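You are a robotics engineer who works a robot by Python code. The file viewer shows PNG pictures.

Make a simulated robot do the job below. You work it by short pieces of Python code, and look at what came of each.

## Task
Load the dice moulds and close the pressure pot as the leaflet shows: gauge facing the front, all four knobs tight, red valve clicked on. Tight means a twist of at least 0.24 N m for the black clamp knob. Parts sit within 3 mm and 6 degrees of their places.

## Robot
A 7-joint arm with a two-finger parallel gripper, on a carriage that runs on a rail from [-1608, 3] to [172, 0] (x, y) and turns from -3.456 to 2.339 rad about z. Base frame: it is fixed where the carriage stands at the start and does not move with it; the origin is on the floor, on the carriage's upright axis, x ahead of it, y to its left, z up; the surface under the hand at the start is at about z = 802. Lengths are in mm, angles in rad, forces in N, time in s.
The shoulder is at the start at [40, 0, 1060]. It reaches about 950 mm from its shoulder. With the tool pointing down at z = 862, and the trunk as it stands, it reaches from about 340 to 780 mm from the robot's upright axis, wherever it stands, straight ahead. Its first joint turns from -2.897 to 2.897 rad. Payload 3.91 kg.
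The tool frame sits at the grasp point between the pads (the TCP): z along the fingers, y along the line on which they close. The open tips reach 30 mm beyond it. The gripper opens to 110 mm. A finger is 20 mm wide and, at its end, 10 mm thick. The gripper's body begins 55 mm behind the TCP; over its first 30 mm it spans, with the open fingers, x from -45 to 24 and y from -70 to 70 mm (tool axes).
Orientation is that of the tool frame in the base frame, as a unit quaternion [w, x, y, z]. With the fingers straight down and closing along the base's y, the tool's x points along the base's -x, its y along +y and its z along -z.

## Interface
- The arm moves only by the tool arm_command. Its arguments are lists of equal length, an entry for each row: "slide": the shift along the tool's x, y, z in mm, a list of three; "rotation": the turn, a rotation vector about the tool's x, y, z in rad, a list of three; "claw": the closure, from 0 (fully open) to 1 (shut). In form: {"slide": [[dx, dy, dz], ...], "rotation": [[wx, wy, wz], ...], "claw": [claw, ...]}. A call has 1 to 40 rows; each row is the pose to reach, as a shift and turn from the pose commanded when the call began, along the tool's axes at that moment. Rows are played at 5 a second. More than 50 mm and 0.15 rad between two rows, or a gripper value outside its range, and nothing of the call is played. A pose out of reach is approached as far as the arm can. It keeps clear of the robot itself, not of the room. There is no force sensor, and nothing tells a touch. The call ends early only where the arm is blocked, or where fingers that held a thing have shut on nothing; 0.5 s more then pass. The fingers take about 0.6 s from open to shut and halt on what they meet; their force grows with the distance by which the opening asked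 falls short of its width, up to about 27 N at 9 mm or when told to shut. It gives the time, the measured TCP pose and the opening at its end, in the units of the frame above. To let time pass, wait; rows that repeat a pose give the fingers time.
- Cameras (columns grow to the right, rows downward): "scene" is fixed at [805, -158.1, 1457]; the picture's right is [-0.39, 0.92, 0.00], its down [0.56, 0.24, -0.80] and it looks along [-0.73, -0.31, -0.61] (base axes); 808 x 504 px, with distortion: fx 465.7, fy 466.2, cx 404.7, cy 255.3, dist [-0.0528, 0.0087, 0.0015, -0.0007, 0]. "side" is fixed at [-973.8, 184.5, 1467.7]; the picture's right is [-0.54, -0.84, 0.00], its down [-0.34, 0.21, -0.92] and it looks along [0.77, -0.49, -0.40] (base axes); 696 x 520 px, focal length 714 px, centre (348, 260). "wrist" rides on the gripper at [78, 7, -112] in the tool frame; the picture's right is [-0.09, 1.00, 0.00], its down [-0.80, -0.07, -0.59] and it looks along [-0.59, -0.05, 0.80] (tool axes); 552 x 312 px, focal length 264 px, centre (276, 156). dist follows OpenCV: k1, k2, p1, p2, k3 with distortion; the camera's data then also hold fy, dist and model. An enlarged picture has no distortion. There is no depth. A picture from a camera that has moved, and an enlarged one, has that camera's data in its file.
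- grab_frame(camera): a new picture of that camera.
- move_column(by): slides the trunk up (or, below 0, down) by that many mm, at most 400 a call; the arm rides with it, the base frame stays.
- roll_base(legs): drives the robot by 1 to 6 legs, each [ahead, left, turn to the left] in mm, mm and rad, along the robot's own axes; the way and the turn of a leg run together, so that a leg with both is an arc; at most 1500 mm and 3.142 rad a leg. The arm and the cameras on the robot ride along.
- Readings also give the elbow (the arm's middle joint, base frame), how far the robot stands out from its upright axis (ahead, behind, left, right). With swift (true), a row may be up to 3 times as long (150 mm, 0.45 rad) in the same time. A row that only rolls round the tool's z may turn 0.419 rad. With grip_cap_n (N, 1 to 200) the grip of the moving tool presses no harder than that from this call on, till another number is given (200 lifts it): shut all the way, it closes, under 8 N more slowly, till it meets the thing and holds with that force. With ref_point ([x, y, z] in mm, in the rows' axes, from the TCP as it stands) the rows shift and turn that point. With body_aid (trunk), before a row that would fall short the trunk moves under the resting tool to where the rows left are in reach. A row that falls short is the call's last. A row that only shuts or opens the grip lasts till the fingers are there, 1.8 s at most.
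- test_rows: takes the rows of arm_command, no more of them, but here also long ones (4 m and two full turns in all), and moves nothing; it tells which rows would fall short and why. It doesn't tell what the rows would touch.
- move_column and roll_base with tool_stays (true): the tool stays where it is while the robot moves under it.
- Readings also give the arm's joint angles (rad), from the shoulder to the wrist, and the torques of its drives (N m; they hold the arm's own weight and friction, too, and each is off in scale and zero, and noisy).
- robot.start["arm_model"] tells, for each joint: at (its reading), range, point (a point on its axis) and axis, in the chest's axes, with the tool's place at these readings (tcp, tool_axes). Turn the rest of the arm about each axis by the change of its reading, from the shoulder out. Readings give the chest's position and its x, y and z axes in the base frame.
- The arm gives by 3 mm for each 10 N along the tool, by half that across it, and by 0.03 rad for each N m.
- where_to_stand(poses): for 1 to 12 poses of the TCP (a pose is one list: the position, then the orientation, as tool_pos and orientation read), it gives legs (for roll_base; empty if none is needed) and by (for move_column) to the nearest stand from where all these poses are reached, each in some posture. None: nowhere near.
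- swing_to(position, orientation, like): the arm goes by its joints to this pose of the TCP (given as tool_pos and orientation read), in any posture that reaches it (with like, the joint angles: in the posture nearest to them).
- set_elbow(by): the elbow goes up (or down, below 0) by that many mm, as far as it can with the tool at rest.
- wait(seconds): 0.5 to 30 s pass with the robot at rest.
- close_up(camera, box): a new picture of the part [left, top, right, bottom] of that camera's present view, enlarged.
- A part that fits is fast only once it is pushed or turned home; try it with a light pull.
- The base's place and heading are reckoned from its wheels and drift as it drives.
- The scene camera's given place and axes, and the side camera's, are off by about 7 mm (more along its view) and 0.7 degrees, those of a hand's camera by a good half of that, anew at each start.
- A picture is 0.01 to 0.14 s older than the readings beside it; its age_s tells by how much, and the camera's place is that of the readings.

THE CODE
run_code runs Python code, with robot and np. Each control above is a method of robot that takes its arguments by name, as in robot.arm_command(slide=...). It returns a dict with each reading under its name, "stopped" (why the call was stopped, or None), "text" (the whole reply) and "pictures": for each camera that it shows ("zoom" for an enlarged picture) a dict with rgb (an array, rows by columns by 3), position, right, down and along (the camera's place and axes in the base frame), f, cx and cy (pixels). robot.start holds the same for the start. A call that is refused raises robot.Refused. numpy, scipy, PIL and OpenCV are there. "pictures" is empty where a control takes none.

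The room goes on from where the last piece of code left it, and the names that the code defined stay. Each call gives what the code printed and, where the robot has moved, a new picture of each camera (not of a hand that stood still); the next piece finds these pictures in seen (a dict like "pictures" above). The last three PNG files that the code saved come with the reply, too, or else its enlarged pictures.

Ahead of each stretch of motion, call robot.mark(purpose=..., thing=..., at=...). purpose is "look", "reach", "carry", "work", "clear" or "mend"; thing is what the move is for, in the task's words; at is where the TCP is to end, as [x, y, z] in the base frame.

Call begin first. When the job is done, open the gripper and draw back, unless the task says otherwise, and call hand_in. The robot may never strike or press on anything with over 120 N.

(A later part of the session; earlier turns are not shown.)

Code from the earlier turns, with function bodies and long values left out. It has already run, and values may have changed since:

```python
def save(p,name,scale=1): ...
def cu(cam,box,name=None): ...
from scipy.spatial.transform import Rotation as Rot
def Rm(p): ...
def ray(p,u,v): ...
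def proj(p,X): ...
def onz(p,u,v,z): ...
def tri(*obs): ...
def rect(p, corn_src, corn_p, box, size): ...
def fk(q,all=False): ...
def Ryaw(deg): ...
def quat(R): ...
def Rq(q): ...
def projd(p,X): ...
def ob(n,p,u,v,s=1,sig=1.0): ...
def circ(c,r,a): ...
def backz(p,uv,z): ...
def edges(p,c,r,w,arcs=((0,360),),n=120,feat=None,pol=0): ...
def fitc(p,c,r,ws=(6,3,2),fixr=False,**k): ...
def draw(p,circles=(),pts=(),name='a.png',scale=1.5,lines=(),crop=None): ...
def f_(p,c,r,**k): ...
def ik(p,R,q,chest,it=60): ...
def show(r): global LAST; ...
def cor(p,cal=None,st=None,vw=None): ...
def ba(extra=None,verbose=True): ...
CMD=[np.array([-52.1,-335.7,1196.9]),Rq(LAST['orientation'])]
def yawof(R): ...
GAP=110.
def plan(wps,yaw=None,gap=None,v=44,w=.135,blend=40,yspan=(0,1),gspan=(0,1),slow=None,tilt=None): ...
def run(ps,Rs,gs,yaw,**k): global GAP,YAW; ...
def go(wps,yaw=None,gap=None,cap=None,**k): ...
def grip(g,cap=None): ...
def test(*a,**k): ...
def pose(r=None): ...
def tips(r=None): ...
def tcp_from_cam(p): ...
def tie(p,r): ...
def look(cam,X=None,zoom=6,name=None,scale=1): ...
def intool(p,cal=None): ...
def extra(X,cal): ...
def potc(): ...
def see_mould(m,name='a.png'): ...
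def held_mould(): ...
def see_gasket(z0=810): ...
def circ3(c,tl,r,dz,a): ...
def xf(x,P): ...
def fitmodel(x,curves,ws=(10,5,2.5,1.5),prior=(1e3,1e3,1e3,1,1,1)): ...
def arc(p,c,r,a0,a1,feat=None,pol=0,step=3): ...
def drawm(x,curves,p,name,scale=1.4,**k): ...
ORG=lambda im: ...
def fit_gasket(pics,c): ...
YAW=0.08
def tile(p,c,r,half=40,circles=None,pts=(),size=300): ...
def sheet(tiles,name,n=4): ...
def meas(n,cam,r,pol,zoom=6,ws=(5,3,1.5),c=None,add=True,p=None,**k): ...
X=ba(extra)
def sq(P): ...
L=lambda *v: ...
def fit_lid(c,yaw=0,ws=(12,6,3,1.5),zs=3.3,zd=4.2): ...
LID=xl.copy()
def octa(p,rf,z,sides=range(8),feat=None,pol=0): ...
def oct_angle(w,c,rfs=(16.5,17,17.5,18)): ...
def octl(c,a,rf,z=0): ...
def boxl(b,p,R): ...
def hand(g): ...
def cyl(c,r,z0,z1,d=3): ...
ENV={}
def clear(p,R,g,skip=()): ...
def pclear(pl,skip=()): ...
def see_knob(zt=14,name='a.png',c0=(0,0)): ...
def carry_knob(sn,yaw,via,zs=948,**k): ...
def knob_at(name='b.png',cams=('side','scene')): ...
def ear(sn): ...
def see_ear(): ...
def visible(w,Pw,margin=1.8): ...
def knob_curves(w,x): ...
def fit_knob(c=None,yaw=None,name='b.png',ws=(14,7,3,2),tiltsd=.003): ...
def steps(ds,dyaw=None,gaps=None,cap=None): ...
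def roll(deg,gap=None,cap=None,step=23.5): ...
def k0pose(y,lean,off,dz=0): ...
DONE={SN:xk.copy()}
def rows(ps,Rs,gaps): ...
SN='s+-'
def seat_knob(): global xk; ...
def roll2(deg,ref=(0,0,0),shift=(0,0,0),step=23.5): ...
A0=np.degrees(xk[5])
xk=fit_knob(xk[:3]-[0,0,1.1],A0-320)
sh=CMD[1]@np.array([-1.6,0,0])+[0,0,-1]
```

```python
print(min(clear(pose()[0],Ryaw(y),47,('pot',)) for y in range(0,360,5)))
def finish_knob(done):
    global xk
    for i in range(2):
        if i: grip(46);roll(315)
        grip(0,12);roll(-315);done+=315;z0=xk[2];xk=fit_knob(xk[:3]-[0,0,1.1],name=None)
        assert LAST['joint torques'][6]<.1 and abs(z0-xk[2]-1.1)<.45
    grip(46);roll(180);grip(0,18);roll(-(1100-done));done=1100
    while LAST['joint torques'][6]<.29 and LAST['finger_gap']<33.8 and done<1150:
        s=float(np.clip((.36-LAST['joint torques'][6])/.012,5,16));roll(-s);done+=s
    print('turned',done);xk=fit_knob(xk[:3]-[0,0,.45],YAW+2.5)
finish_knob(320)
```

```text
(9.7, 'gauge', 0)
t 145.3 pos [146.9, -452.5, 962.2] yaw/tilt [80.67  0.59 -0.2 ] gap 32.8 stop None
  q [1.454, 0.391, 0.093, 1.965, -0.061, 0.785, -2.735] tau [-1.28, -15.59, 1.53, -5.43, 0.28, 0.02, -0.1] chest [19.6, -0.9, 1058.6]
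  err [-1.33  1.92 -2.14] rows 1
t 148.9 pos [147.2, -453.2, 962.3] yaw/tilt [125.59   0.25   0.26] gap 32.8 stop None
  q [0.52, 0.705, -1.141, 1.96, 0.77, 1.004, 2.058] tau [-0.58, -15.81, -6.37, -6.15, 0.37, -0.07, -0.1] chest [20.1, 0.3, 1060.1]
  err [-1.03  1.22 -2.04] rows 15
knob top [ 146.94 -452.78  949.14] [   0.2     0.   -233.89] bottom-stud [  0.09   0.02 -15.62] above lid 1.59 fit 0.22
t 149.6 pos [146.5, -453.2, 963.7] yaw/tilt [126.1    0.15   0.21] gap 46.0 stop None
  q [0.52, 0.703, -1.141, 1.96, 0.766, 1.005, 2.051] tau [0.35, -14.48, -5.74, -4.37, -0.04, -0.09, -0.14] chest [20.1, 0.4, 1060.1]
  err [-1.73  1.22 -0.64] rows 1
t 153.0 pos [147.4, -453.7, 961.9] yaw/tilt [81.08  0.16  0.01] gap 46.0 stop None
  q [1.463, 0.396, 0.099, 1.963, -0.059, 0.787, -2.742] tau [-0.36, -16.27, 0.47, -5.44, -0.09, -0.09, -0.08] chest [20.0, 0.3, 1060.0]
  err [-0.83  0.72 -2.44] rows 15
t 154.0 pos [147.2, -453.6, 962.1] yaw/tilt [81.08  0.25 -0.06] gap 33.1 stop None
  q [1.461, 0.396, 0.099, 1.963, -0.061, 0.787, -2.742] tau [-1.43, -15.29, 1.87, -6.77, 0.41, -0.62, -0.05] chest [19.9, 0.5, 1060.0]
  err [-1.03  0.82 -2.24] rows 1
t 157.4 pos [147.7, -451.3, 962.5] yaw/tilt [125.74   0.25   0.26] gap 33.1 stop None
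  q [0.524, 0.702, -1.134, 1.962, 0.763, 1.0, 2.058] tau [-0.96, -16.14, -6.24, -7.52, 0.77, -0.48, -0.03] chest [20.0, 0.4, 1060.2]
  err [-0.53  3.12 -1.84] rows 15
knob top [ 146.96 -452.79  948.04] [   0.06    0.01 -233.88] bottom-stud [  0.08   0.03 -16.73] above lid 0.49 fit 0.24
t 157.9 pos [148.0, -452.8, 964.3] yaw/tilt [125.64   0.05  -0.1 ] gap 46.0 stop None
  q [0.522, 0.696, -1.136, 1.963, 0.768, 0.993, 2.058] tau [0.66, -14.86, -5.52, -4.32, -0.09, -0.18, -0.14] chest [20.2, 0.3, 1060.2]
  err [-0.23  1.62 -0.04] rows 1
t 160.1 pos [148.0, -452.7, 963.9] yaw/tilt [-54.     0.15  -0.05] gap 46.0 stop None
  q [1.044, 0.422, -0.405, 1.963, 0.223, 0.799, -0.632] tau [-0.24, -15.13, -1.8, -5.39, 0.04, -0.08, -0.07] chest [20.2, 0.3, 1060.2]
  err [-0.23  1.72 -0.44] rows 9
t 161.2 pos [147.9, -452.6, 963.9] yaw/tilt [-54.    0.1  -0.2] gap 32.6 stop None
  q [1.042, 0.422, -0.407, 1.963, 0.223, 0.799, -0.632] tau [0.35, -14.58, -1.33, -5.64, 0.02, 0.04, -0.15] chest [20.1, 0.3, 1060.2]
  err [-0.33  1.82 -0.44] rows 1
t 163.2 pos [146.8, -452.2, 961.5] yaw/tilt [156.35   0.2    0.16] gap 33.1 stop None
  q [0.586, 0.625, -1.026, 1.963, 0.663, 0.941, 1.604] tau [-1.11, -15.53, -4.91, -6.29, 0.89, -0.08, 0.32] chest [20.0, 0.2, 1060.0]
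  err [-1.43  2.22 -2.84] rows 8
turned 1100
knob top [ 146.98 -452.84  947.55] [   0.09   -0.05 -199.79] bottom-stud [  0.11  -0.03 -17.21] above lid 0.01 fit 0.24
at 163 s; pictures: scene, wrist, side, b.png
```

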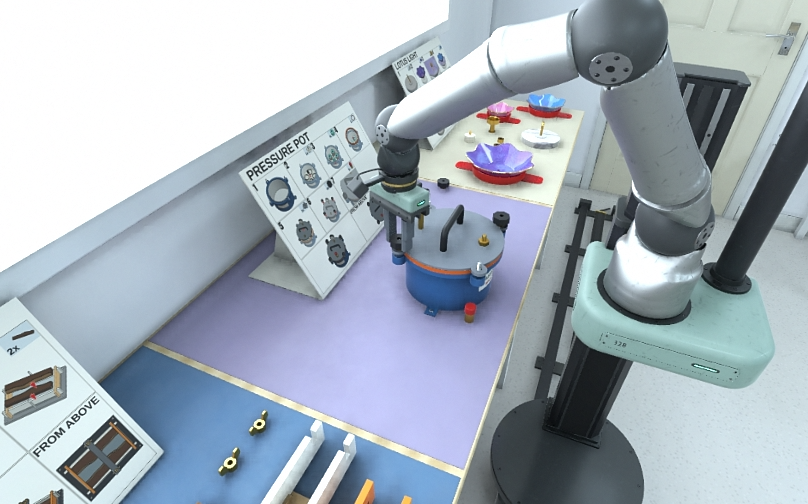

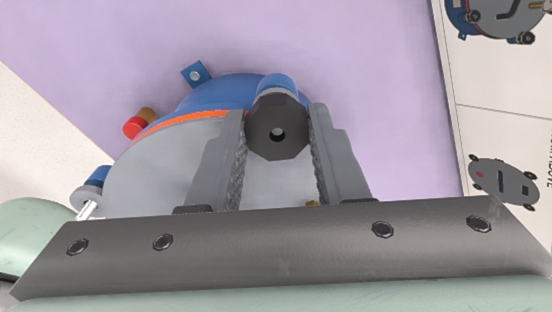

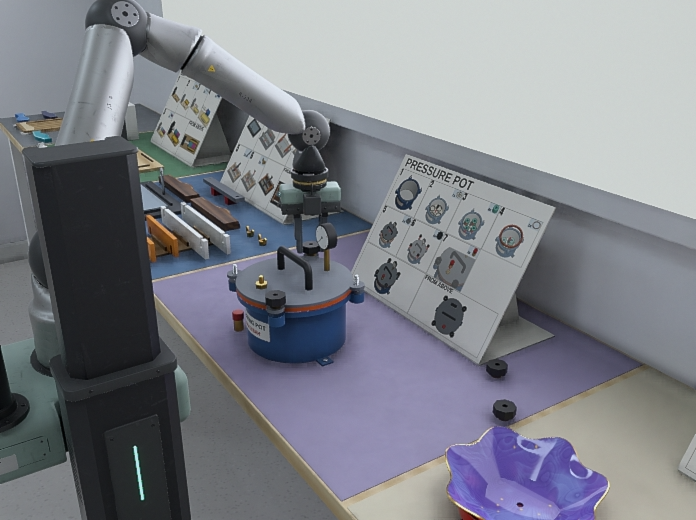

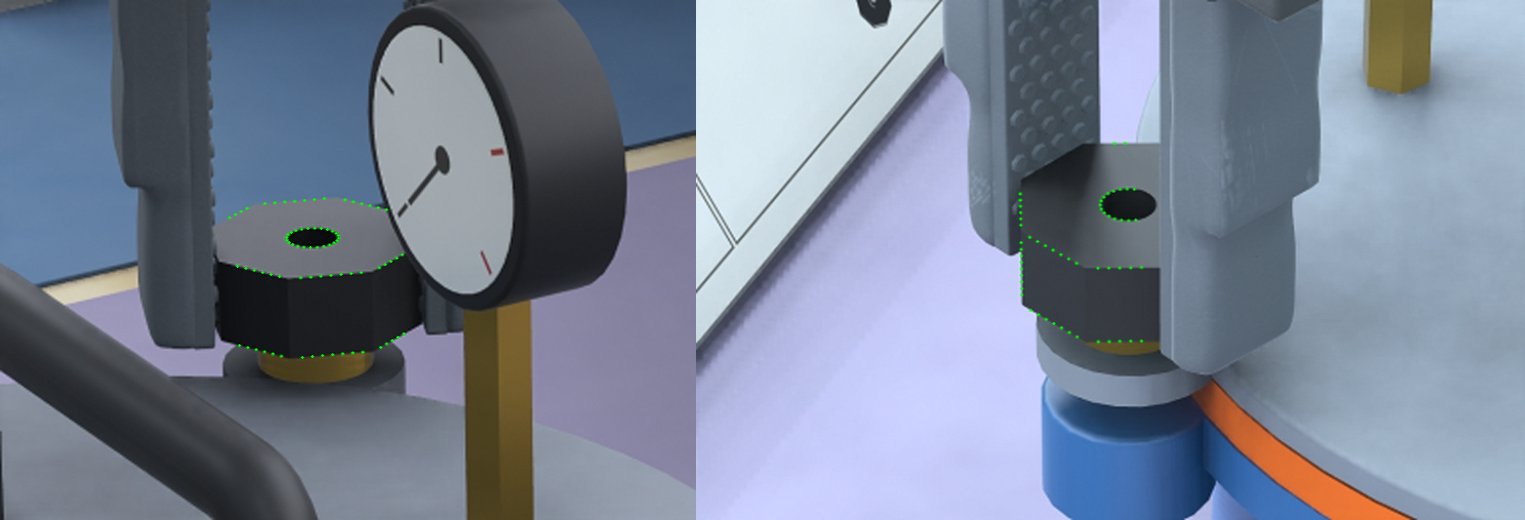

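```python
roll(-5);xk=fit_knob(xk[:3],YAW+5)
```

```text
t 164.0 pos [147.7, -453.5, 962.2] yaw/tilt [151.29   0.17   0.28] gap 33.9 stop None
  q [0.574, 0.639, -1.044, 1.96, 0.679, 0.951, 1.681] tau [0.51, -14.28, -4.94, -4.74, 0.33, 0.19, 0.29] chest [20.1, 0.3, 1060.0]
  err [-0.53  0.92 -2.14] rows 1
knob top [ 146.96 -452.82  947.56] [   0.23   -0.02 -200.99] bottom-stud [  0.12  -0.02 -17.21] above lid 0.01 fit 0.22
at 164 s; pictures: scene, wrist, side, b.png
```

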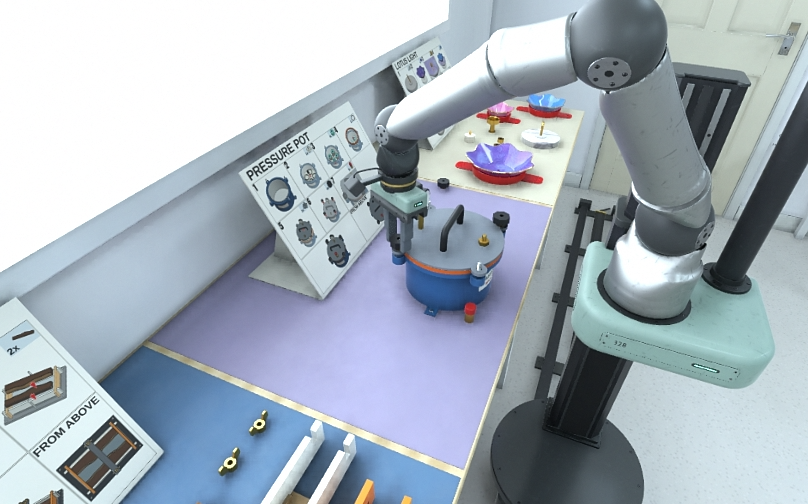

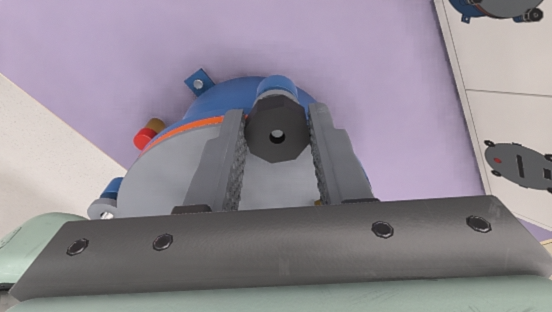

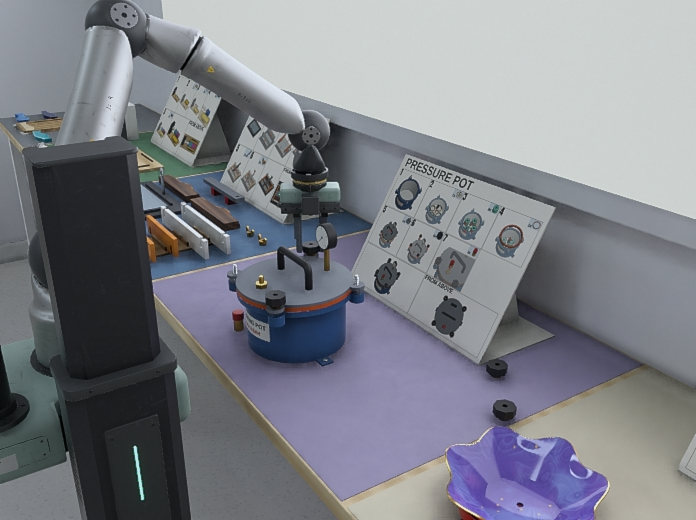

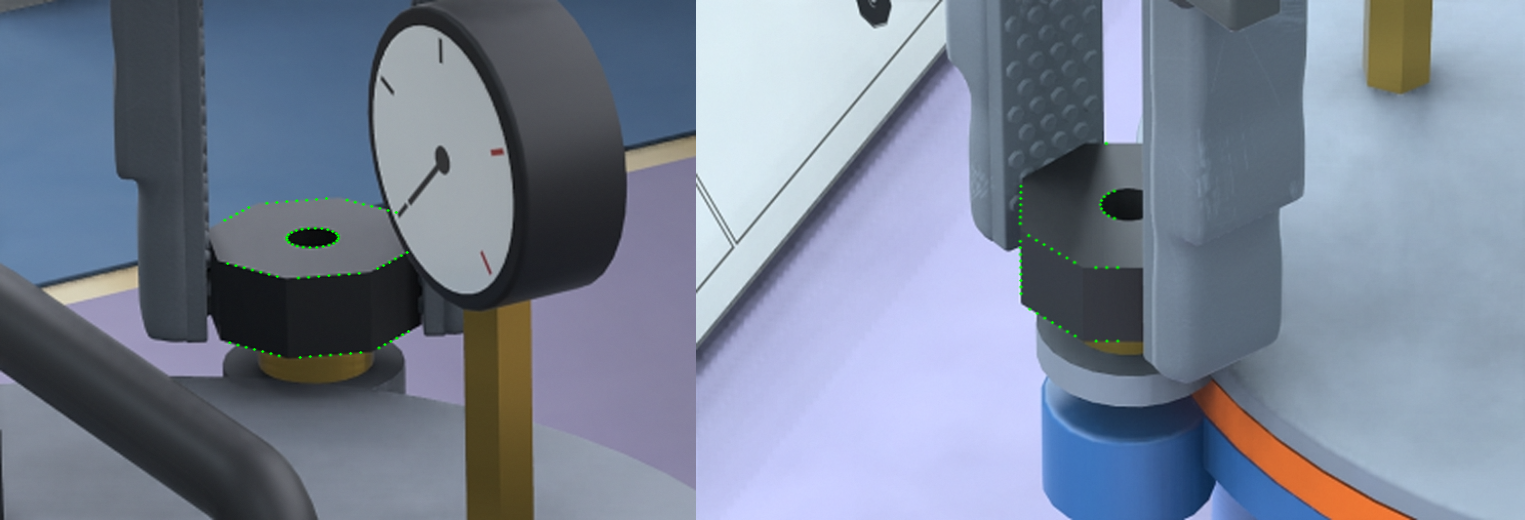

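```python
roll(-3,cap=25);xk=fit_knob(xk[:3],np.degrees(xk[5])-3,name='c.png')
x_=fit_lid(LID[:3],np.degrees(LID[5]),ws=(3,1.5));print(x_-LID)
```

```text
t 164.7 pos [147.7, -453.6, 962.2] yaw/tilt [148.68   0.19   0.17] gap 33.8 stop None
  q [0.569, 0.644, -1.054, 1.96, 0.689, 0.956, 1.723] tau [0.66, -14.92, -6.1, -5.32, 0.15, -0.06, 0.31] chest [20.1, 0.2, 1060.0]
  err [-0.53  0.82 -2.14] rows 1
knob top [ 146.94 -452.83  947.56] [   0.17   -0.02 -202.96] bottom-stud [  0.09  -0.03 -17.21] above lid 0.01 fit 0.23
lid [  66.69 -371.49  925.29] [-0.11 -0.01 -0.27] [(50, 0.25), (21, 0.54), (1, 0.71), (8, 0.61), (21, 0.54), (48, 0.24), (22, 0.54), (5, 0.39), (18, 0.72), (22, 0.47)] rel [-81.01  82.11 -36.91]
[ 0.15 -0.11 -0.12 -0.   -0.   -0.  ]
at 165 s; pictures: scene, wrist, side, c.png, a.png, b.png
```

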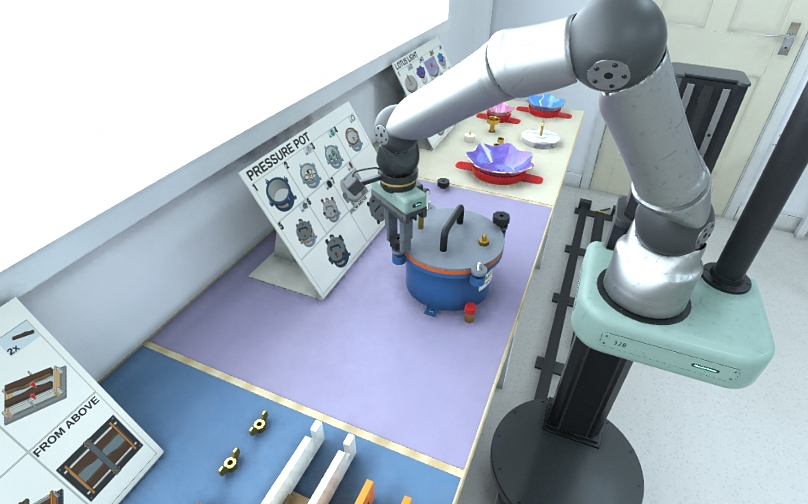

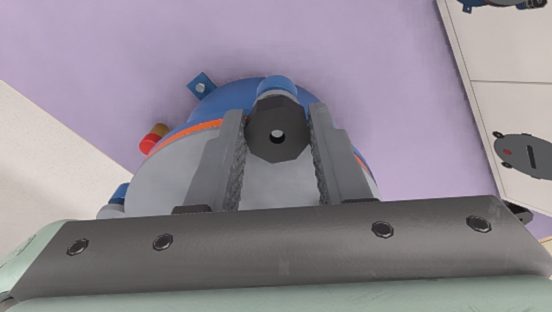

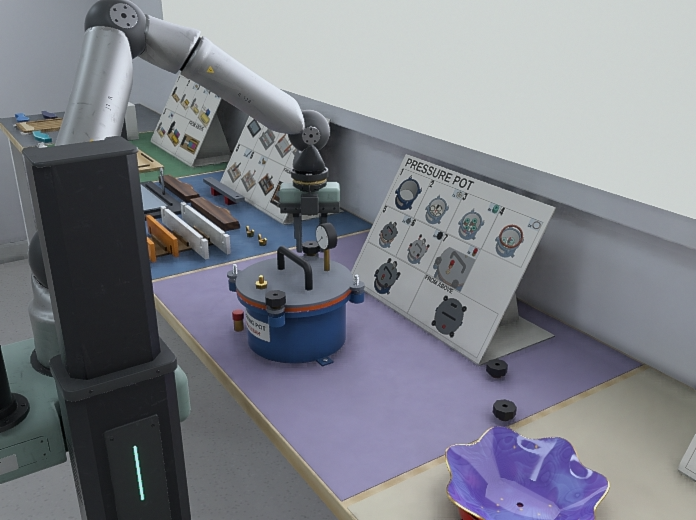

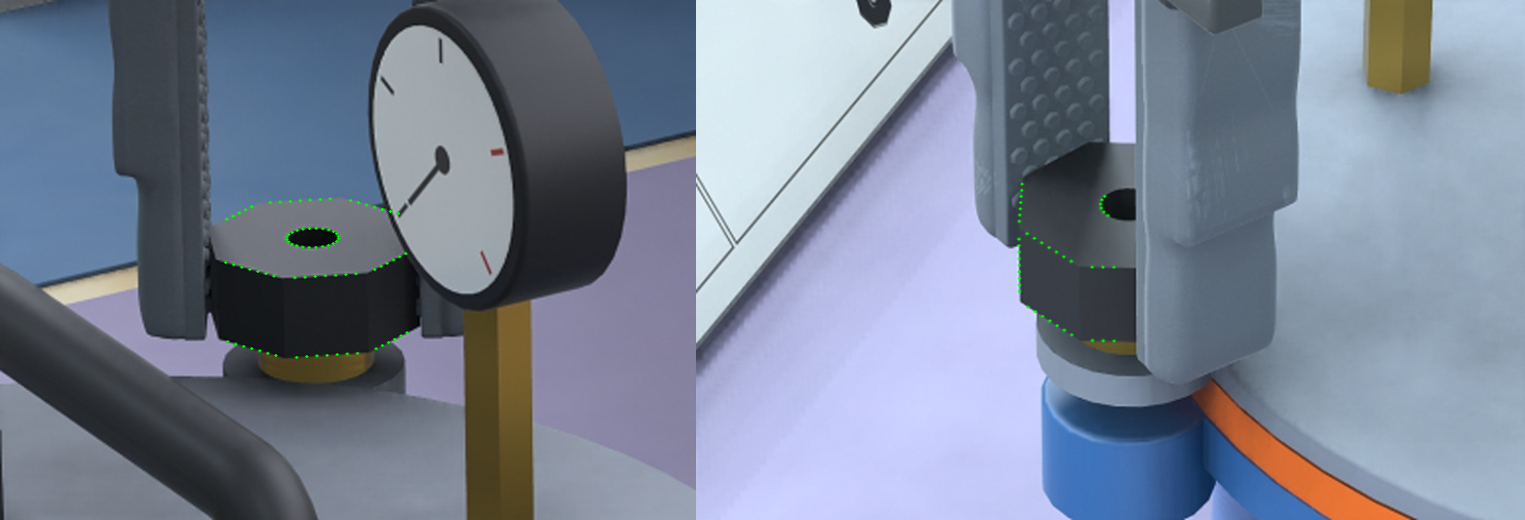

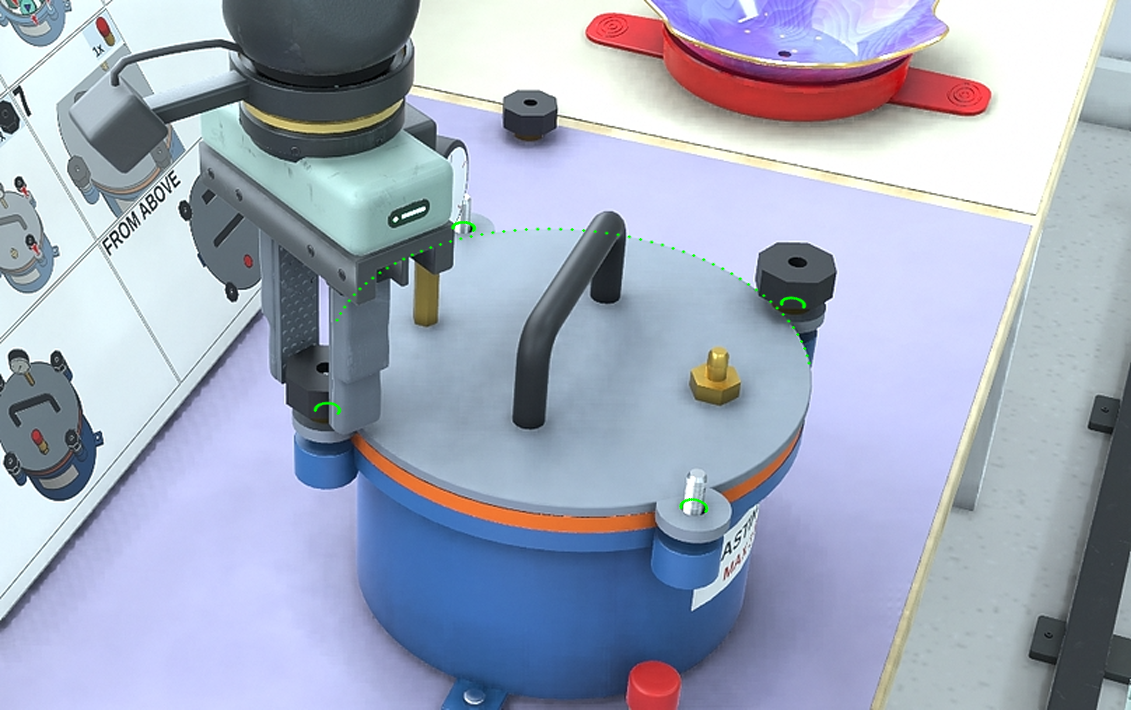

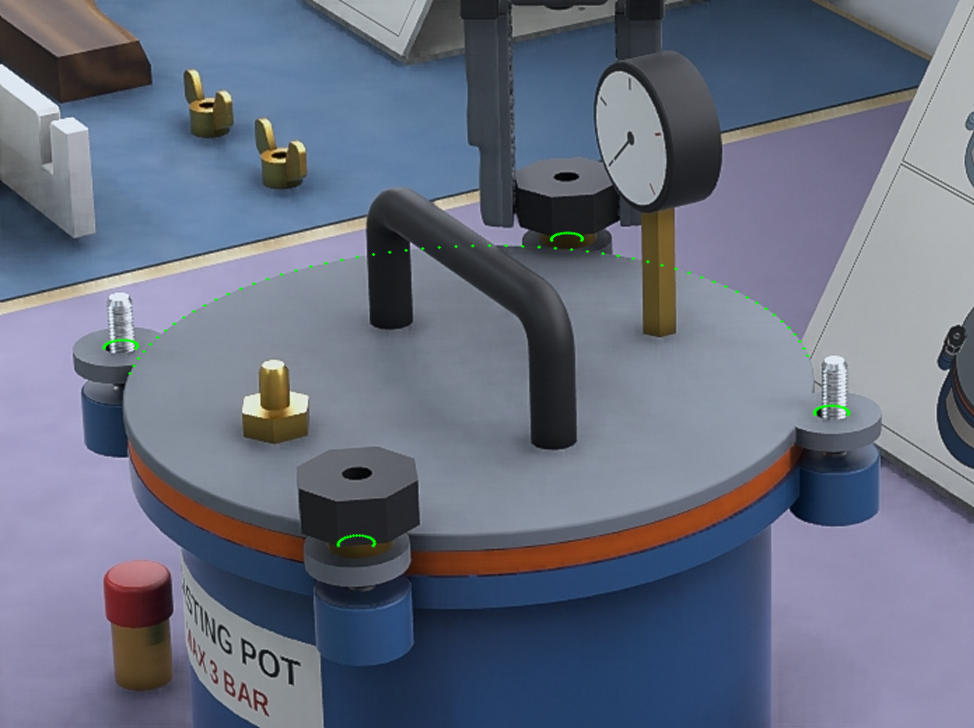

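```python
robot.mark(purpose='clear',thing='clamp knob',at=[X[SN][0],X[SN][1],1020])
grip(47);xk=fit_knob(xk[:3],np.degrees(xk[5]),name=None);DONE[SN]=xk.copy();ENV['K'+SN]=cyl(X[SN],18,933,947.5)
k=X['k2'];t=k+[1.1,-1.4,0]
pl=plan([(CMD[0][0],CMD[0][1],1025),(70,-525,1030),(t[0],t[1],985),(t[0],t[1],839.5)],-14.5,45,yspan=(.05,.8),gspan=(.2,.6),blend=35,w=.147)
c_=pclear(pl,('k2','K'+SN));print(len(pl[0]),c_,pclear(pl,('k2',)),pclear(pl,('k2','pot','K'+SN)));assert c_[0]>6
tx=robot.test_rows(**rows(*[q[:40] for q in pl[:3]]))['text'];print(tx);assert 'every' in tx
robot.mark(purpose='reach',thing='clamp knob',at=[k[0],k[1],838])
run(*pl)
p,kc,ka=see_knob(LAST['tool_pos'][2]-824+.5)
REFB={'side':[240,215,356,302],'scene':[385,195,520,280]}
REF0={c:cu(c,b) for c,b in REFB.items()}
```

```text
t 165.4 pos [147.6, -453.7, 962.4] yaw/tilt [147.95   0.19   0.17] gap 46.6 stop None
  q [0.567, 0.646, -1.056, 1.96, 0.691, 0.958, 1.731] tau [0.57, -13.88, -5.61, -4.98, -0.01, 0.0, -0.06] chest [20.1, 0.3, 1060.0]
  err [-0.63  0.72 -1.94] rows 1
knob top [ 146.93 -452.83  947.55] [   0.05   -0.16 -203.26] bottom-stud [  0.05  -0.05 -17.21] above lid 0.0 fit 0.24
32 (11.2, 'gauge', 8, 6) (4.9, 'Ks+-', 8, 0) (11.2, 'gauge', 8, 6)
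every row is in reach
t 172.3 pos [-231.1, -594.7, 840.8] yaw/tilt [-14.7    0.36  -0.07] gap 46.6 stop None
  q [1.913, 1.044, -0.209, 1.148, 0.215, 0.965, -1.887] tau [-0.23, -25.27, -1.51, -6.58, -0.04, 0.0, -0.05] chest [20.1, 0.3, 1060.0]
  err [-1.42  3.3   1.3 ] rows 32
knob in tool (array([-0.65, -0.62, 17.3 ]), 4.267559086739282, 0.009014216270410103, 48) (np.float64(3.01812139284619), np.float64(44.5), np.float64(16.70000000000001))
at 172 s; pictures: scene, wrist, side, a.png
```

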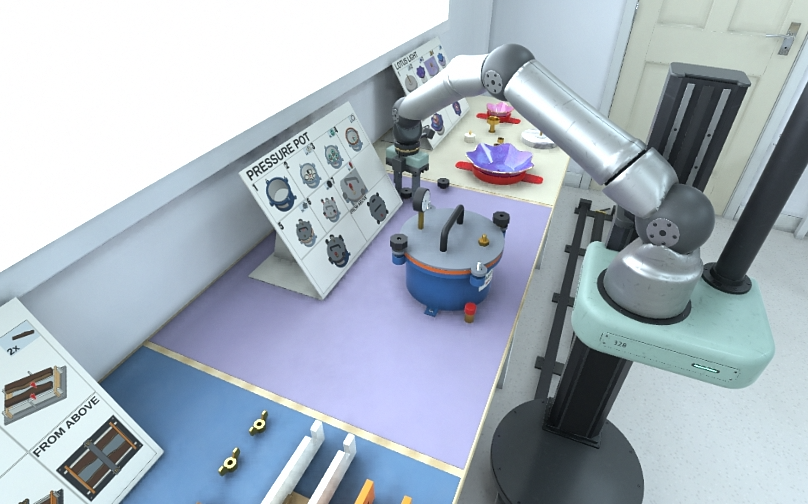

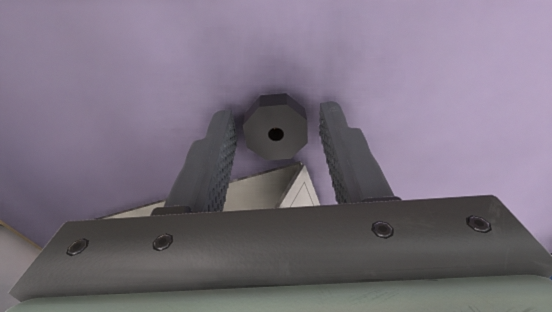

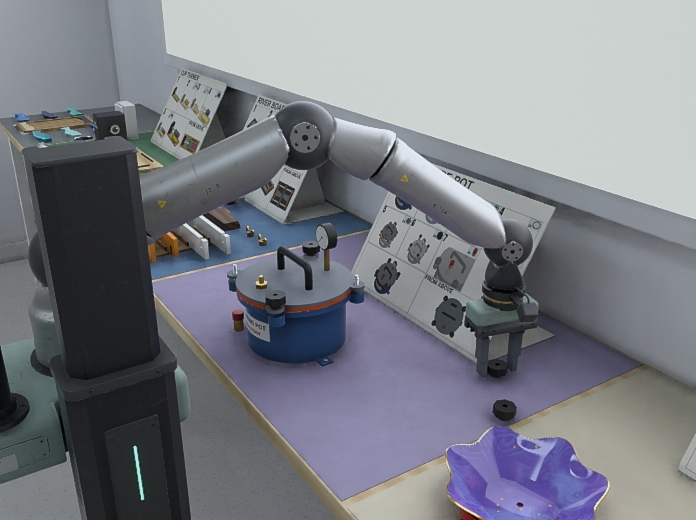

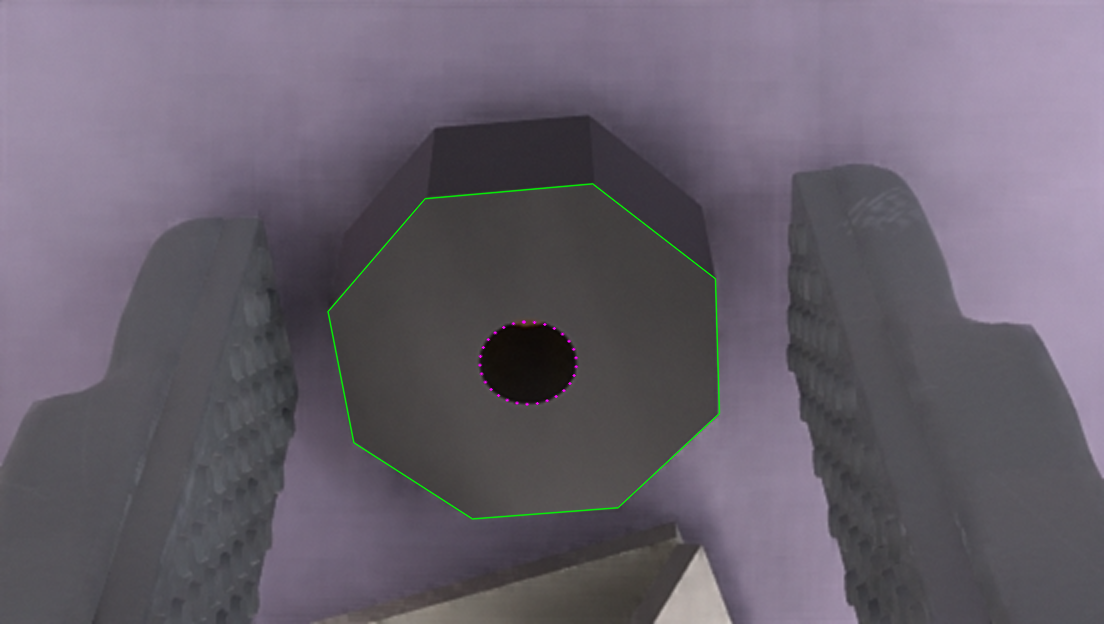

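```python
grip(0,12);ZT=LAST['tool_pos'][2]-824-.3;ENV.pop('k2')
p,kc,ka=see_knob(ZT)
SN='s--'
carry_knob(SN,60,[(CMD[0][0],CMD[0][1],930),(-140,-535,1015)],yspan=(.2,.85))
xk=fit_knob(yaw=YAW)
```

```text
t 173.6 pos [-231.1, -594.8, 840.8] yaw/tilt [-14.7    0.36  -0.07] gap 33.0 stop None
  q [1.913, 1.045, -0.209, 1.148, 0.215, 0.965, -1.887] tau [0.39, -25.53, -1.52, -6.46, -0.05, -0.09, -0.09] chest [20.1, 0.4, 1060.0]
  err [-1.42  3.2   1.3 ] rows 1
knob in tool (array([-0.06,  0.04, 16.5 ]), 4.244248598897526, 0.043426189412829164, 48) (np.float64(3.0892238328718222), np.float64(44.5), np.float64(16.60000000000001))
(14.5, 'pot', 6, 15)
t 177.3 pos [-13.9, -451.4, 986.9] yaw/tilt [59.75  0.1  -0.06] gap 33.0 stop None
  q [1.766, 0.346, 0.042, 1.955, -0.019, 0.841, -2.761] tau [0.14, -15.52, 0.27, -5.59, -0.04, -0.18, -0.07] chest [19.7, 1.4, 1058.5]
  err [-0.56  2.08 -0.6 ] rows 16
knob top [ -13.65 -451.68  970.24] [ 0.03 -0.19 59.74] bottom-stud [0.55 0.96 5.46] above lid 22.69 fit 0.18
at 177 s; pictures: scene, wrist, side, a.png, b.png
```

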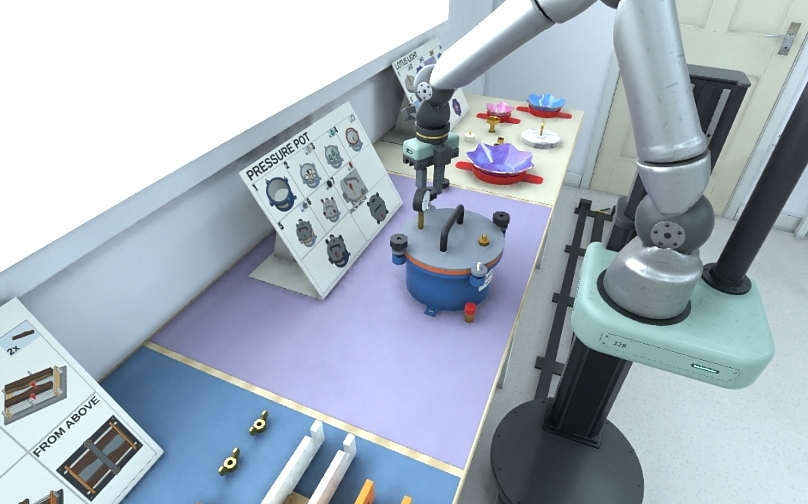

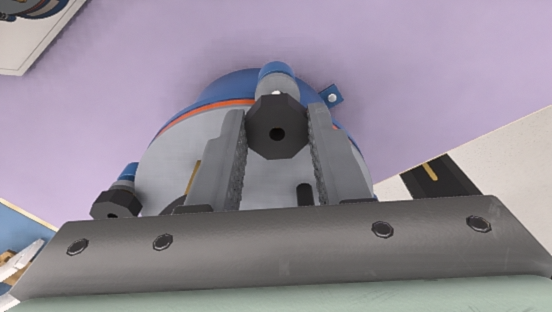

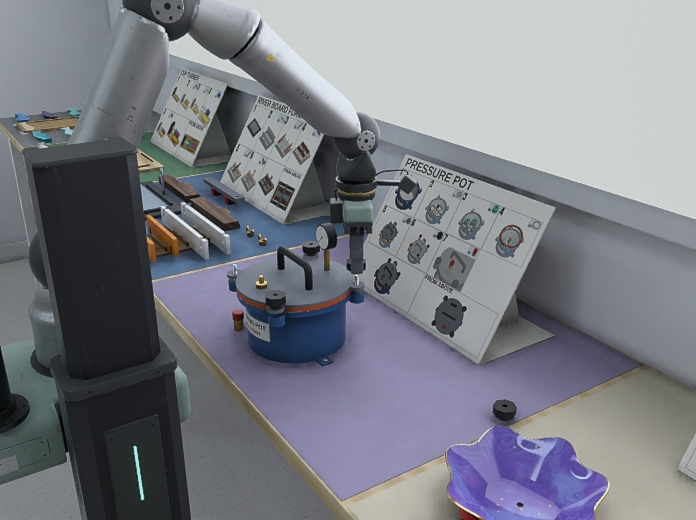

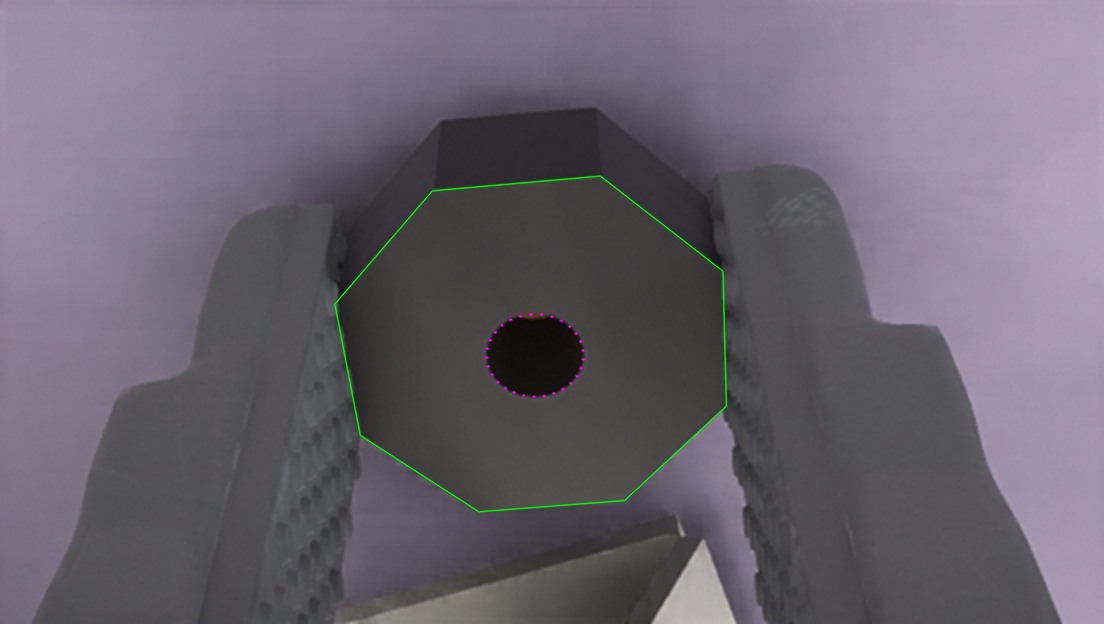

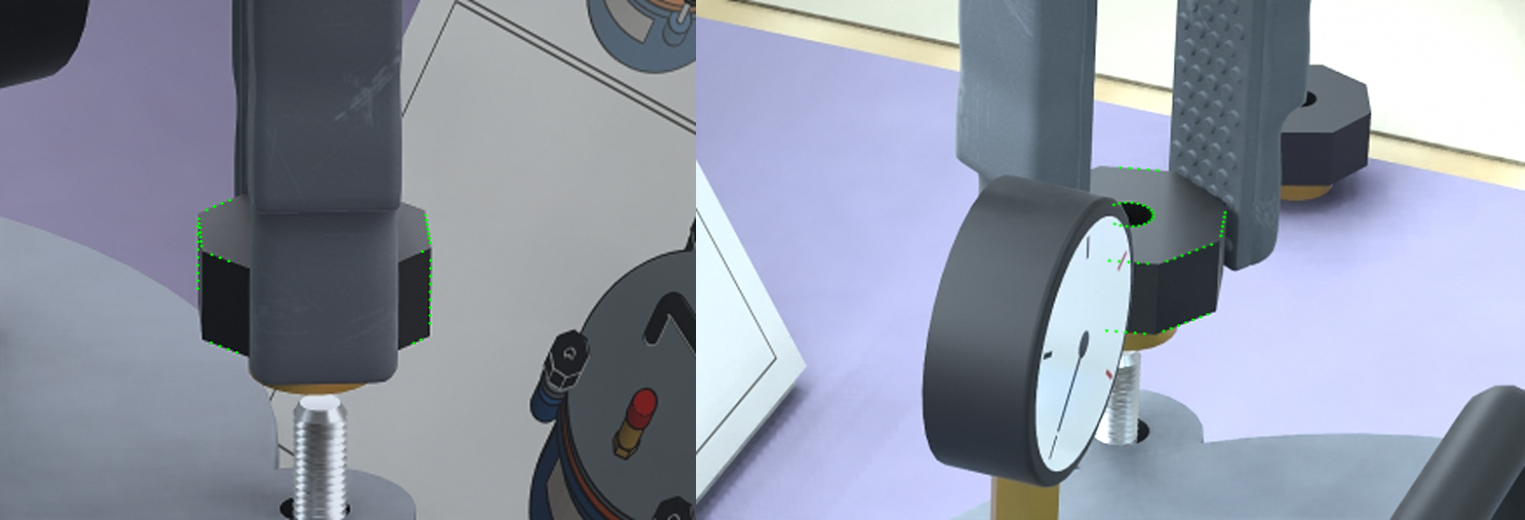

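```python
seat_knob();assert abs(xk[2]-22-ear(SN)[2]-3.75)<.4
robot.mark(purpose='work',thing='clamp knob',at=[X[SN][0],X[SN][1],963])
z0=xk[2];roll2(-315,shift=(0,0,-1));xk=fit_knob(xk[:3]-[0,0,1.1]);assert abs(z0-xk[2]-1.1)<.4
grip(46);roll2(315,shift=(0,0,-1.5))
p,kc_,ka=see_knob(LAST['tool_pos'][2]-xk[2])
```

```text
t 178.9 pos [-13.9, -452.7, 967.7] yaw/tilt [59.75  0.04 -0.16] gap 33.0 stop None
  q [1.766, 0.377, 0.038, 1.969, -0.019, 0.792, -2.761] tau [0.31, -12.82, -0.08, -4.39, -0.14, 0.15, -0.05] chest [19.8, 1.5, 1058.6]
  err [-0.01  1.74  1.14] rows 7
knob top [ -14.13 -452.56  951.3 ] [-0.02  0.01 59.79] bottom-stud [  0.02   0.03 -13.48] above lid 3.74 fit 0.2
t 182.4 pos [-14.7, -452.1, 966.3] yaw/tilt [105.11   0.11   0.23] gap 33.0 stop None
  q [0.845, 0.717, -1.185, 1.967, 0.789, 1.025, 2.042] tau [1.63, -12.55, -5.53, -3.55, -0.13, -0.63, -0.12] chest [19.9, 1.6, 1058.6]
  err [-0.81  2.34  0.74] rows 15
knob top [ -14.14 -452.34  950.28] [  -0.01    0.02 -251.93] bottom-stud [  0.     0.27 -14.5 ] above lid 2.73 fit 0.42
t 182.9 pos [-13.8, -452.1, 963.9] yaw/tilt [104.54  -0.07   0.09] gap 45.8 stop None
  q [0.846, 0.721, -1.183, 1.969, 0.794, 1.025, 2.049] tau [-0.2, -14.37, -6.32, -4.28, 0.0, -0.17, -0.07] chest [19.7, 1.4, 1058.4]
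  err [ 0.09  2.34 -1.66] rows 1
t 186.4 pos [-14.7, -453.6, 964.1] yaw/tilt [60.    0.31  0.08] gap 45.8 stop None
  q [1.759, 0.386, 0.035, 1.97, -0.028, 0.787, -2.754] tau [0.41, -15.87, 0.19, -5.88, 0.03, 0.0, -0.08] chest [19.7, 1.3, 1058.5]
  err [-0.81  0.84  0.04] rows 15
knob in tool (array([-0.58,  0.03, 13.82]), 4.295479580896805, 0.003902429447497635, 48) (np.float64(4.5293413820959945), np.float64(44.5), np.float64(16.60000000000001))
at 186 s; pictures: scene, wrist, side, b.png, a.png
```

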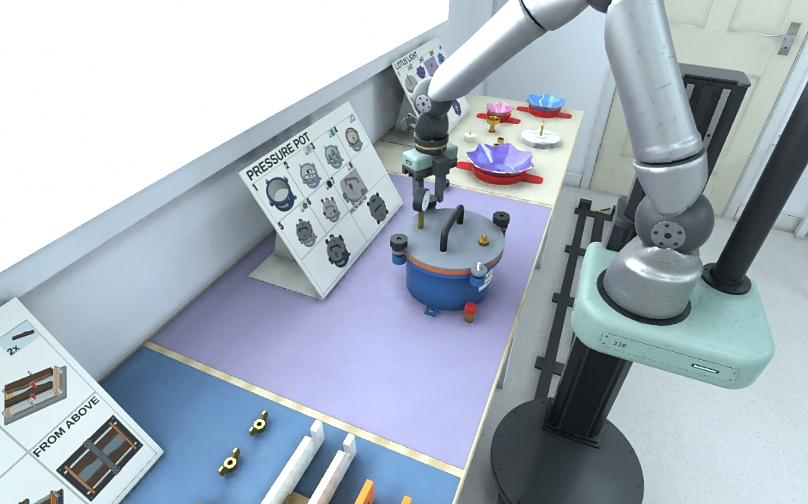

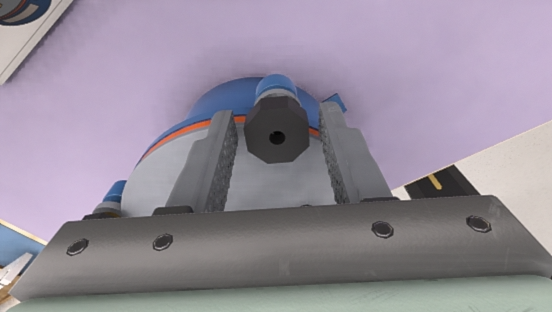

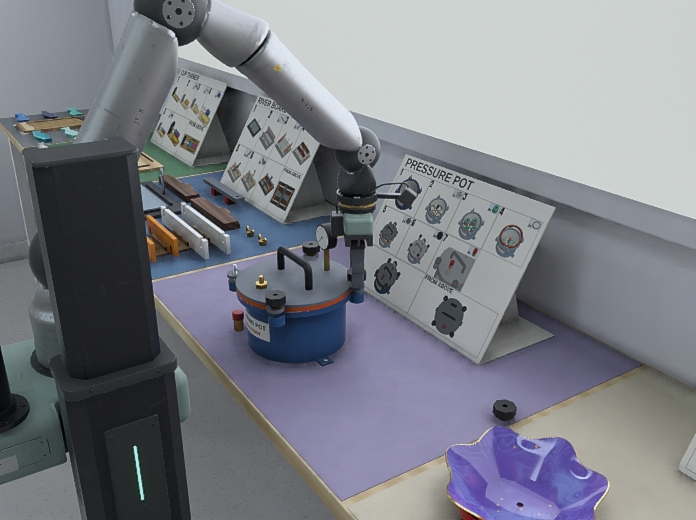

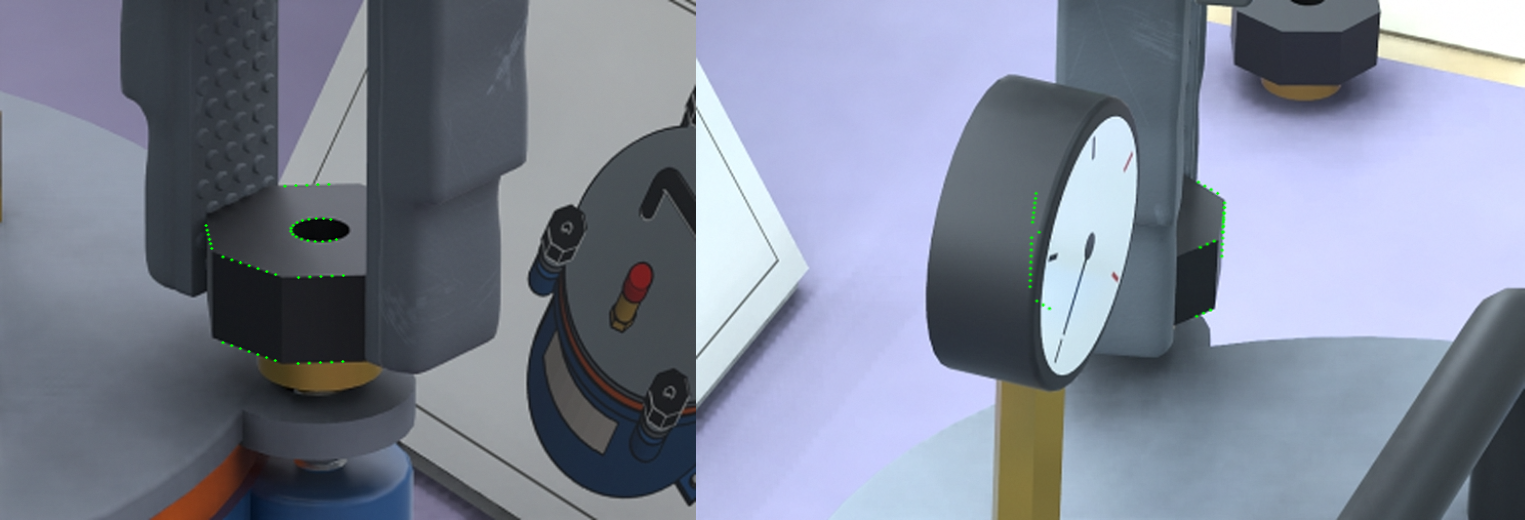

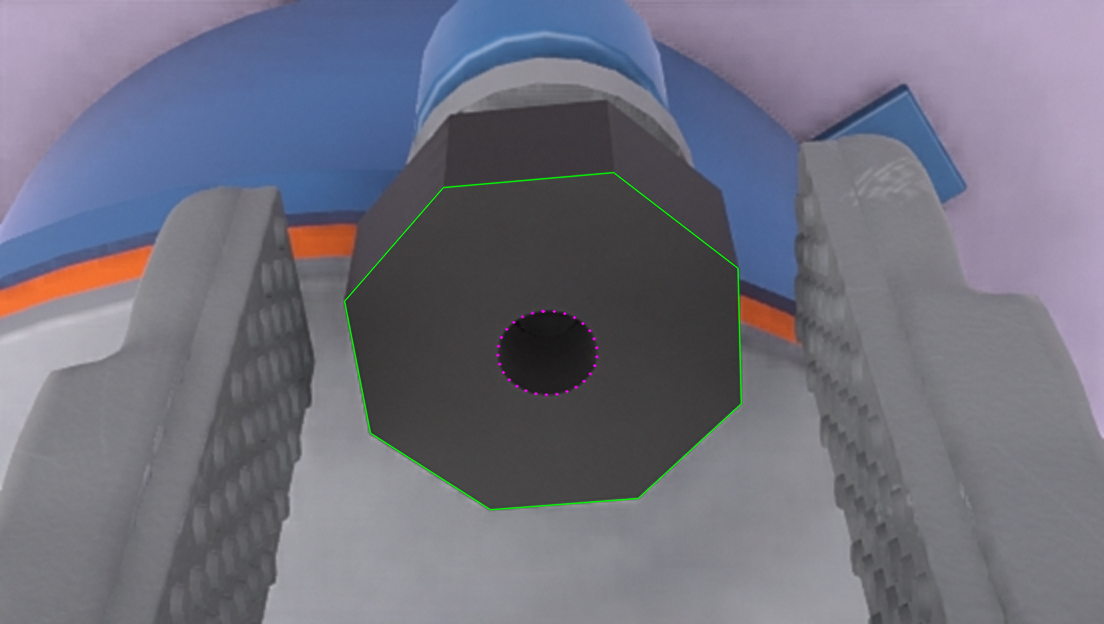

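```python
def finish_knob(done):
    global xk
    for i in range(2):
        if i: grip(46);roll(315)
        grip(0,12);roll(-315);done+=315;z0=xk[2];xk=fit_knob(np.r_[X[SN][:2],xk[2]-1.1],name=None,ws=(5,3,2))
        assert LAST['joint torques'][6]<.1 and abs(z0-xk[2]-1.1)<.45
    grip(46);roll(180);grip(0,200);roll(-(1096-done));done=1096
    while LAST['joint torques'][6]<.32 and LAST['finger_gap']<33.7 and done<1150:
        s=float(np.clip((.40-LAST['joint torques'][6])/.012,5,18));roll(-s);done+=s
    print('turned',done);xk=fit_knob(np.r_[X[SN][:2],xk[2]-.45],YAW+2.5,ws=(5,3,2))
finish_knob(315)
```

```text
t 187.4 pos [-14.7, -453.6, 964.2] yaw/tilt [60.    0.31  0.08] gap 33.0 stop None
  q [1.759, 0.386, 0.035, 1.97, -0.028, 0.787, -2.756] tau [0.37, -15.41, 0.3, -5.68, -0.05, -0.1, -0.11] chest [19.7, 1.4, 1058.5]
  err [-0.81  0.84  0.14] rows 1
t 190.8 pos [-13.9, -452.5, 962.3] yaw/tilt [104.86   0.18   0.14] gap 33.0 stop None
  q [0.855, 0.71, -1.164, 1.97, 0.782, 1.009, 2.054] tau [0.29, -15.64, -7.16, -5.55, 0.13, -0.38, -0.15] chest [19.7, 1.3, 1058.9]
  err [-0.01  1.94 -1.76] rows 15
knob top [ -14.13 -452.33  949.2 ] [   0.03    0.02 -251.89] bottom-stud [  0.02   0.28 -15.58] above lid 1.65 fit 0.38
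t 191.3 pos [-14.2, -451.5, 964.1] yaw/tilt [104.86   0.18   0.14] gap 46.1 stop None
  q [0.853, 0.71, -1.166, 1.969, 0.78, 1.011, 2.056] tau [0.43, -14.71, -5.77, -4.39, -0.05, -0.04, -0.14] chest [19.7, 1.3, 1058.9]
  err [-0.31  2.94  0.04] rows 1
t 194.7 pos [-14.6, -451.2, 963.6] yaw/tilt [60.16  0.3  -0.17] gap 46.1 stop None
  q [1.773, 0.384, 0.051, 1.974, -0.035, 0.778, -2.749] tau [0.39, -15.59, 0.46, -5.29, 0.01, -0.13, -0.12] chest [19.6, 1.4, 1058.9]
  err [-0.71  3.24 -0.46] rows 15
t 196.0 pos [-14.3, -451.3, 963.6] yaw/tilt [60.1   0.4  -0.23] gap 33.0 stop None
  q [1.773, 0.384, 0.051, 1.974, -0.035, 0.778, -2.751] tau [0.47, -15.51, 0.32, -5.58, -0.01, -0.16, -0.14] chest [19.7, 1.4, 1058.9]
  err [-0.41  3.14 -0.46] rows 1
t 199.4 pos [-13.8, -453.1, 962.0] yaw/tilt [104.79  -0.05   0.25] gap 33.0 stop None
  q [0.85, 0.721, -1.176, 1.97, 0.796, 1.018, 2.046] tau [0.94, -15.38, -8.41, -6.23, 0.08, -0.94, -0.08] chest [20.0, 1.4, 1058.9]
  err [ 0.09  1.34 -2.06] rows 15
knob top [ -14.2 -452.4  948.1] [   0.02    0.01 -252.41] bottom-stud [ -0.05   0.2  -16.68] above lid 0.55 fit 0.45
t 200.0 pos [-14.1, -453.0, 963.3] yaw/tilt [104.79   0.09   0.07] gap 45.8 stop None
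  q [0.85, 0.721, -1.176, 1.969, 0.794, 1.016, 2.046] tau [-0.02, -14.86, -5.94, -4.26, -0.02, -0.16, -0.15] chest [19.7, 1.4, 1058.9]
  err [-0.21  1.44 -0.76] rows 1
t 202.2 pos [-15.1, -452.5, 963.6] yaw/tilt [-75.05   0.32  -0.04] gap 45.8 stop None
  q [1.351, 0.421, -0.459, 1.972, 0.246, 0.803, -0.642] tau [0.18, -15.29, -1.5, -5.47, -0.05, -0.1, -0.09] chest [19.6, 1.4, 1058.9]
  err [-1.21  1.94 -0.46] rows 9
t 203.0 pos [-15.2, -453.0, 964.1] yaw/tilt [-75.05   0.32  -0.04] gap 32.5 stop None
  q [1.349, 0.421, -0.461, 1.972, 0.248, 0.803, -0.641] tau [1.5, -14.89, -2.79, -6.33, -0.3, -0.33, -0.11] chest [19.9, 1.4, 1058.9]
  err [-1.31  1.44  0.04] rows 1
t 205.0 pos [-15.2, -453.4, 963.7] yaw/tilt [134.2   -0.15   0.06] gap 32.5 stop None
  q [0.915, 0.639, -1.061, 1.97, 0.691, 0.956, 1.613] tau [1.93, -14.19, -6.11, -5.48, -0.07, -0.53, 0.11] chest [19.9, 1.4, 1058.9]
  err [-1.31  1.04 -0.36] rows 8
t 205.5 pos [-15.0, -453.5, 963.6] yaw/tilt [117.07   0.2    0.12] gap 32.7 stop None
  q [0.874, 0.681, -1.127, 1.972, 0.749, 0.984, 1.869] tau [0.66, -14.22, -6.38, -4.29, 0.3, -0.09, 0.56] chest [19.7, 1.3, 1058.9]
  err [-1.11  0.94 -0.46] rows 1
turned 1114.0
knob top [ -14.13 -452.63  947.51] [   0.19   -0.   -242.28] bottom-stud [  0.04  -0.04 -17.26] above lid -0.04 fit 0.2
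at 205 s; pictures: scene, wrist, side, b.png
```

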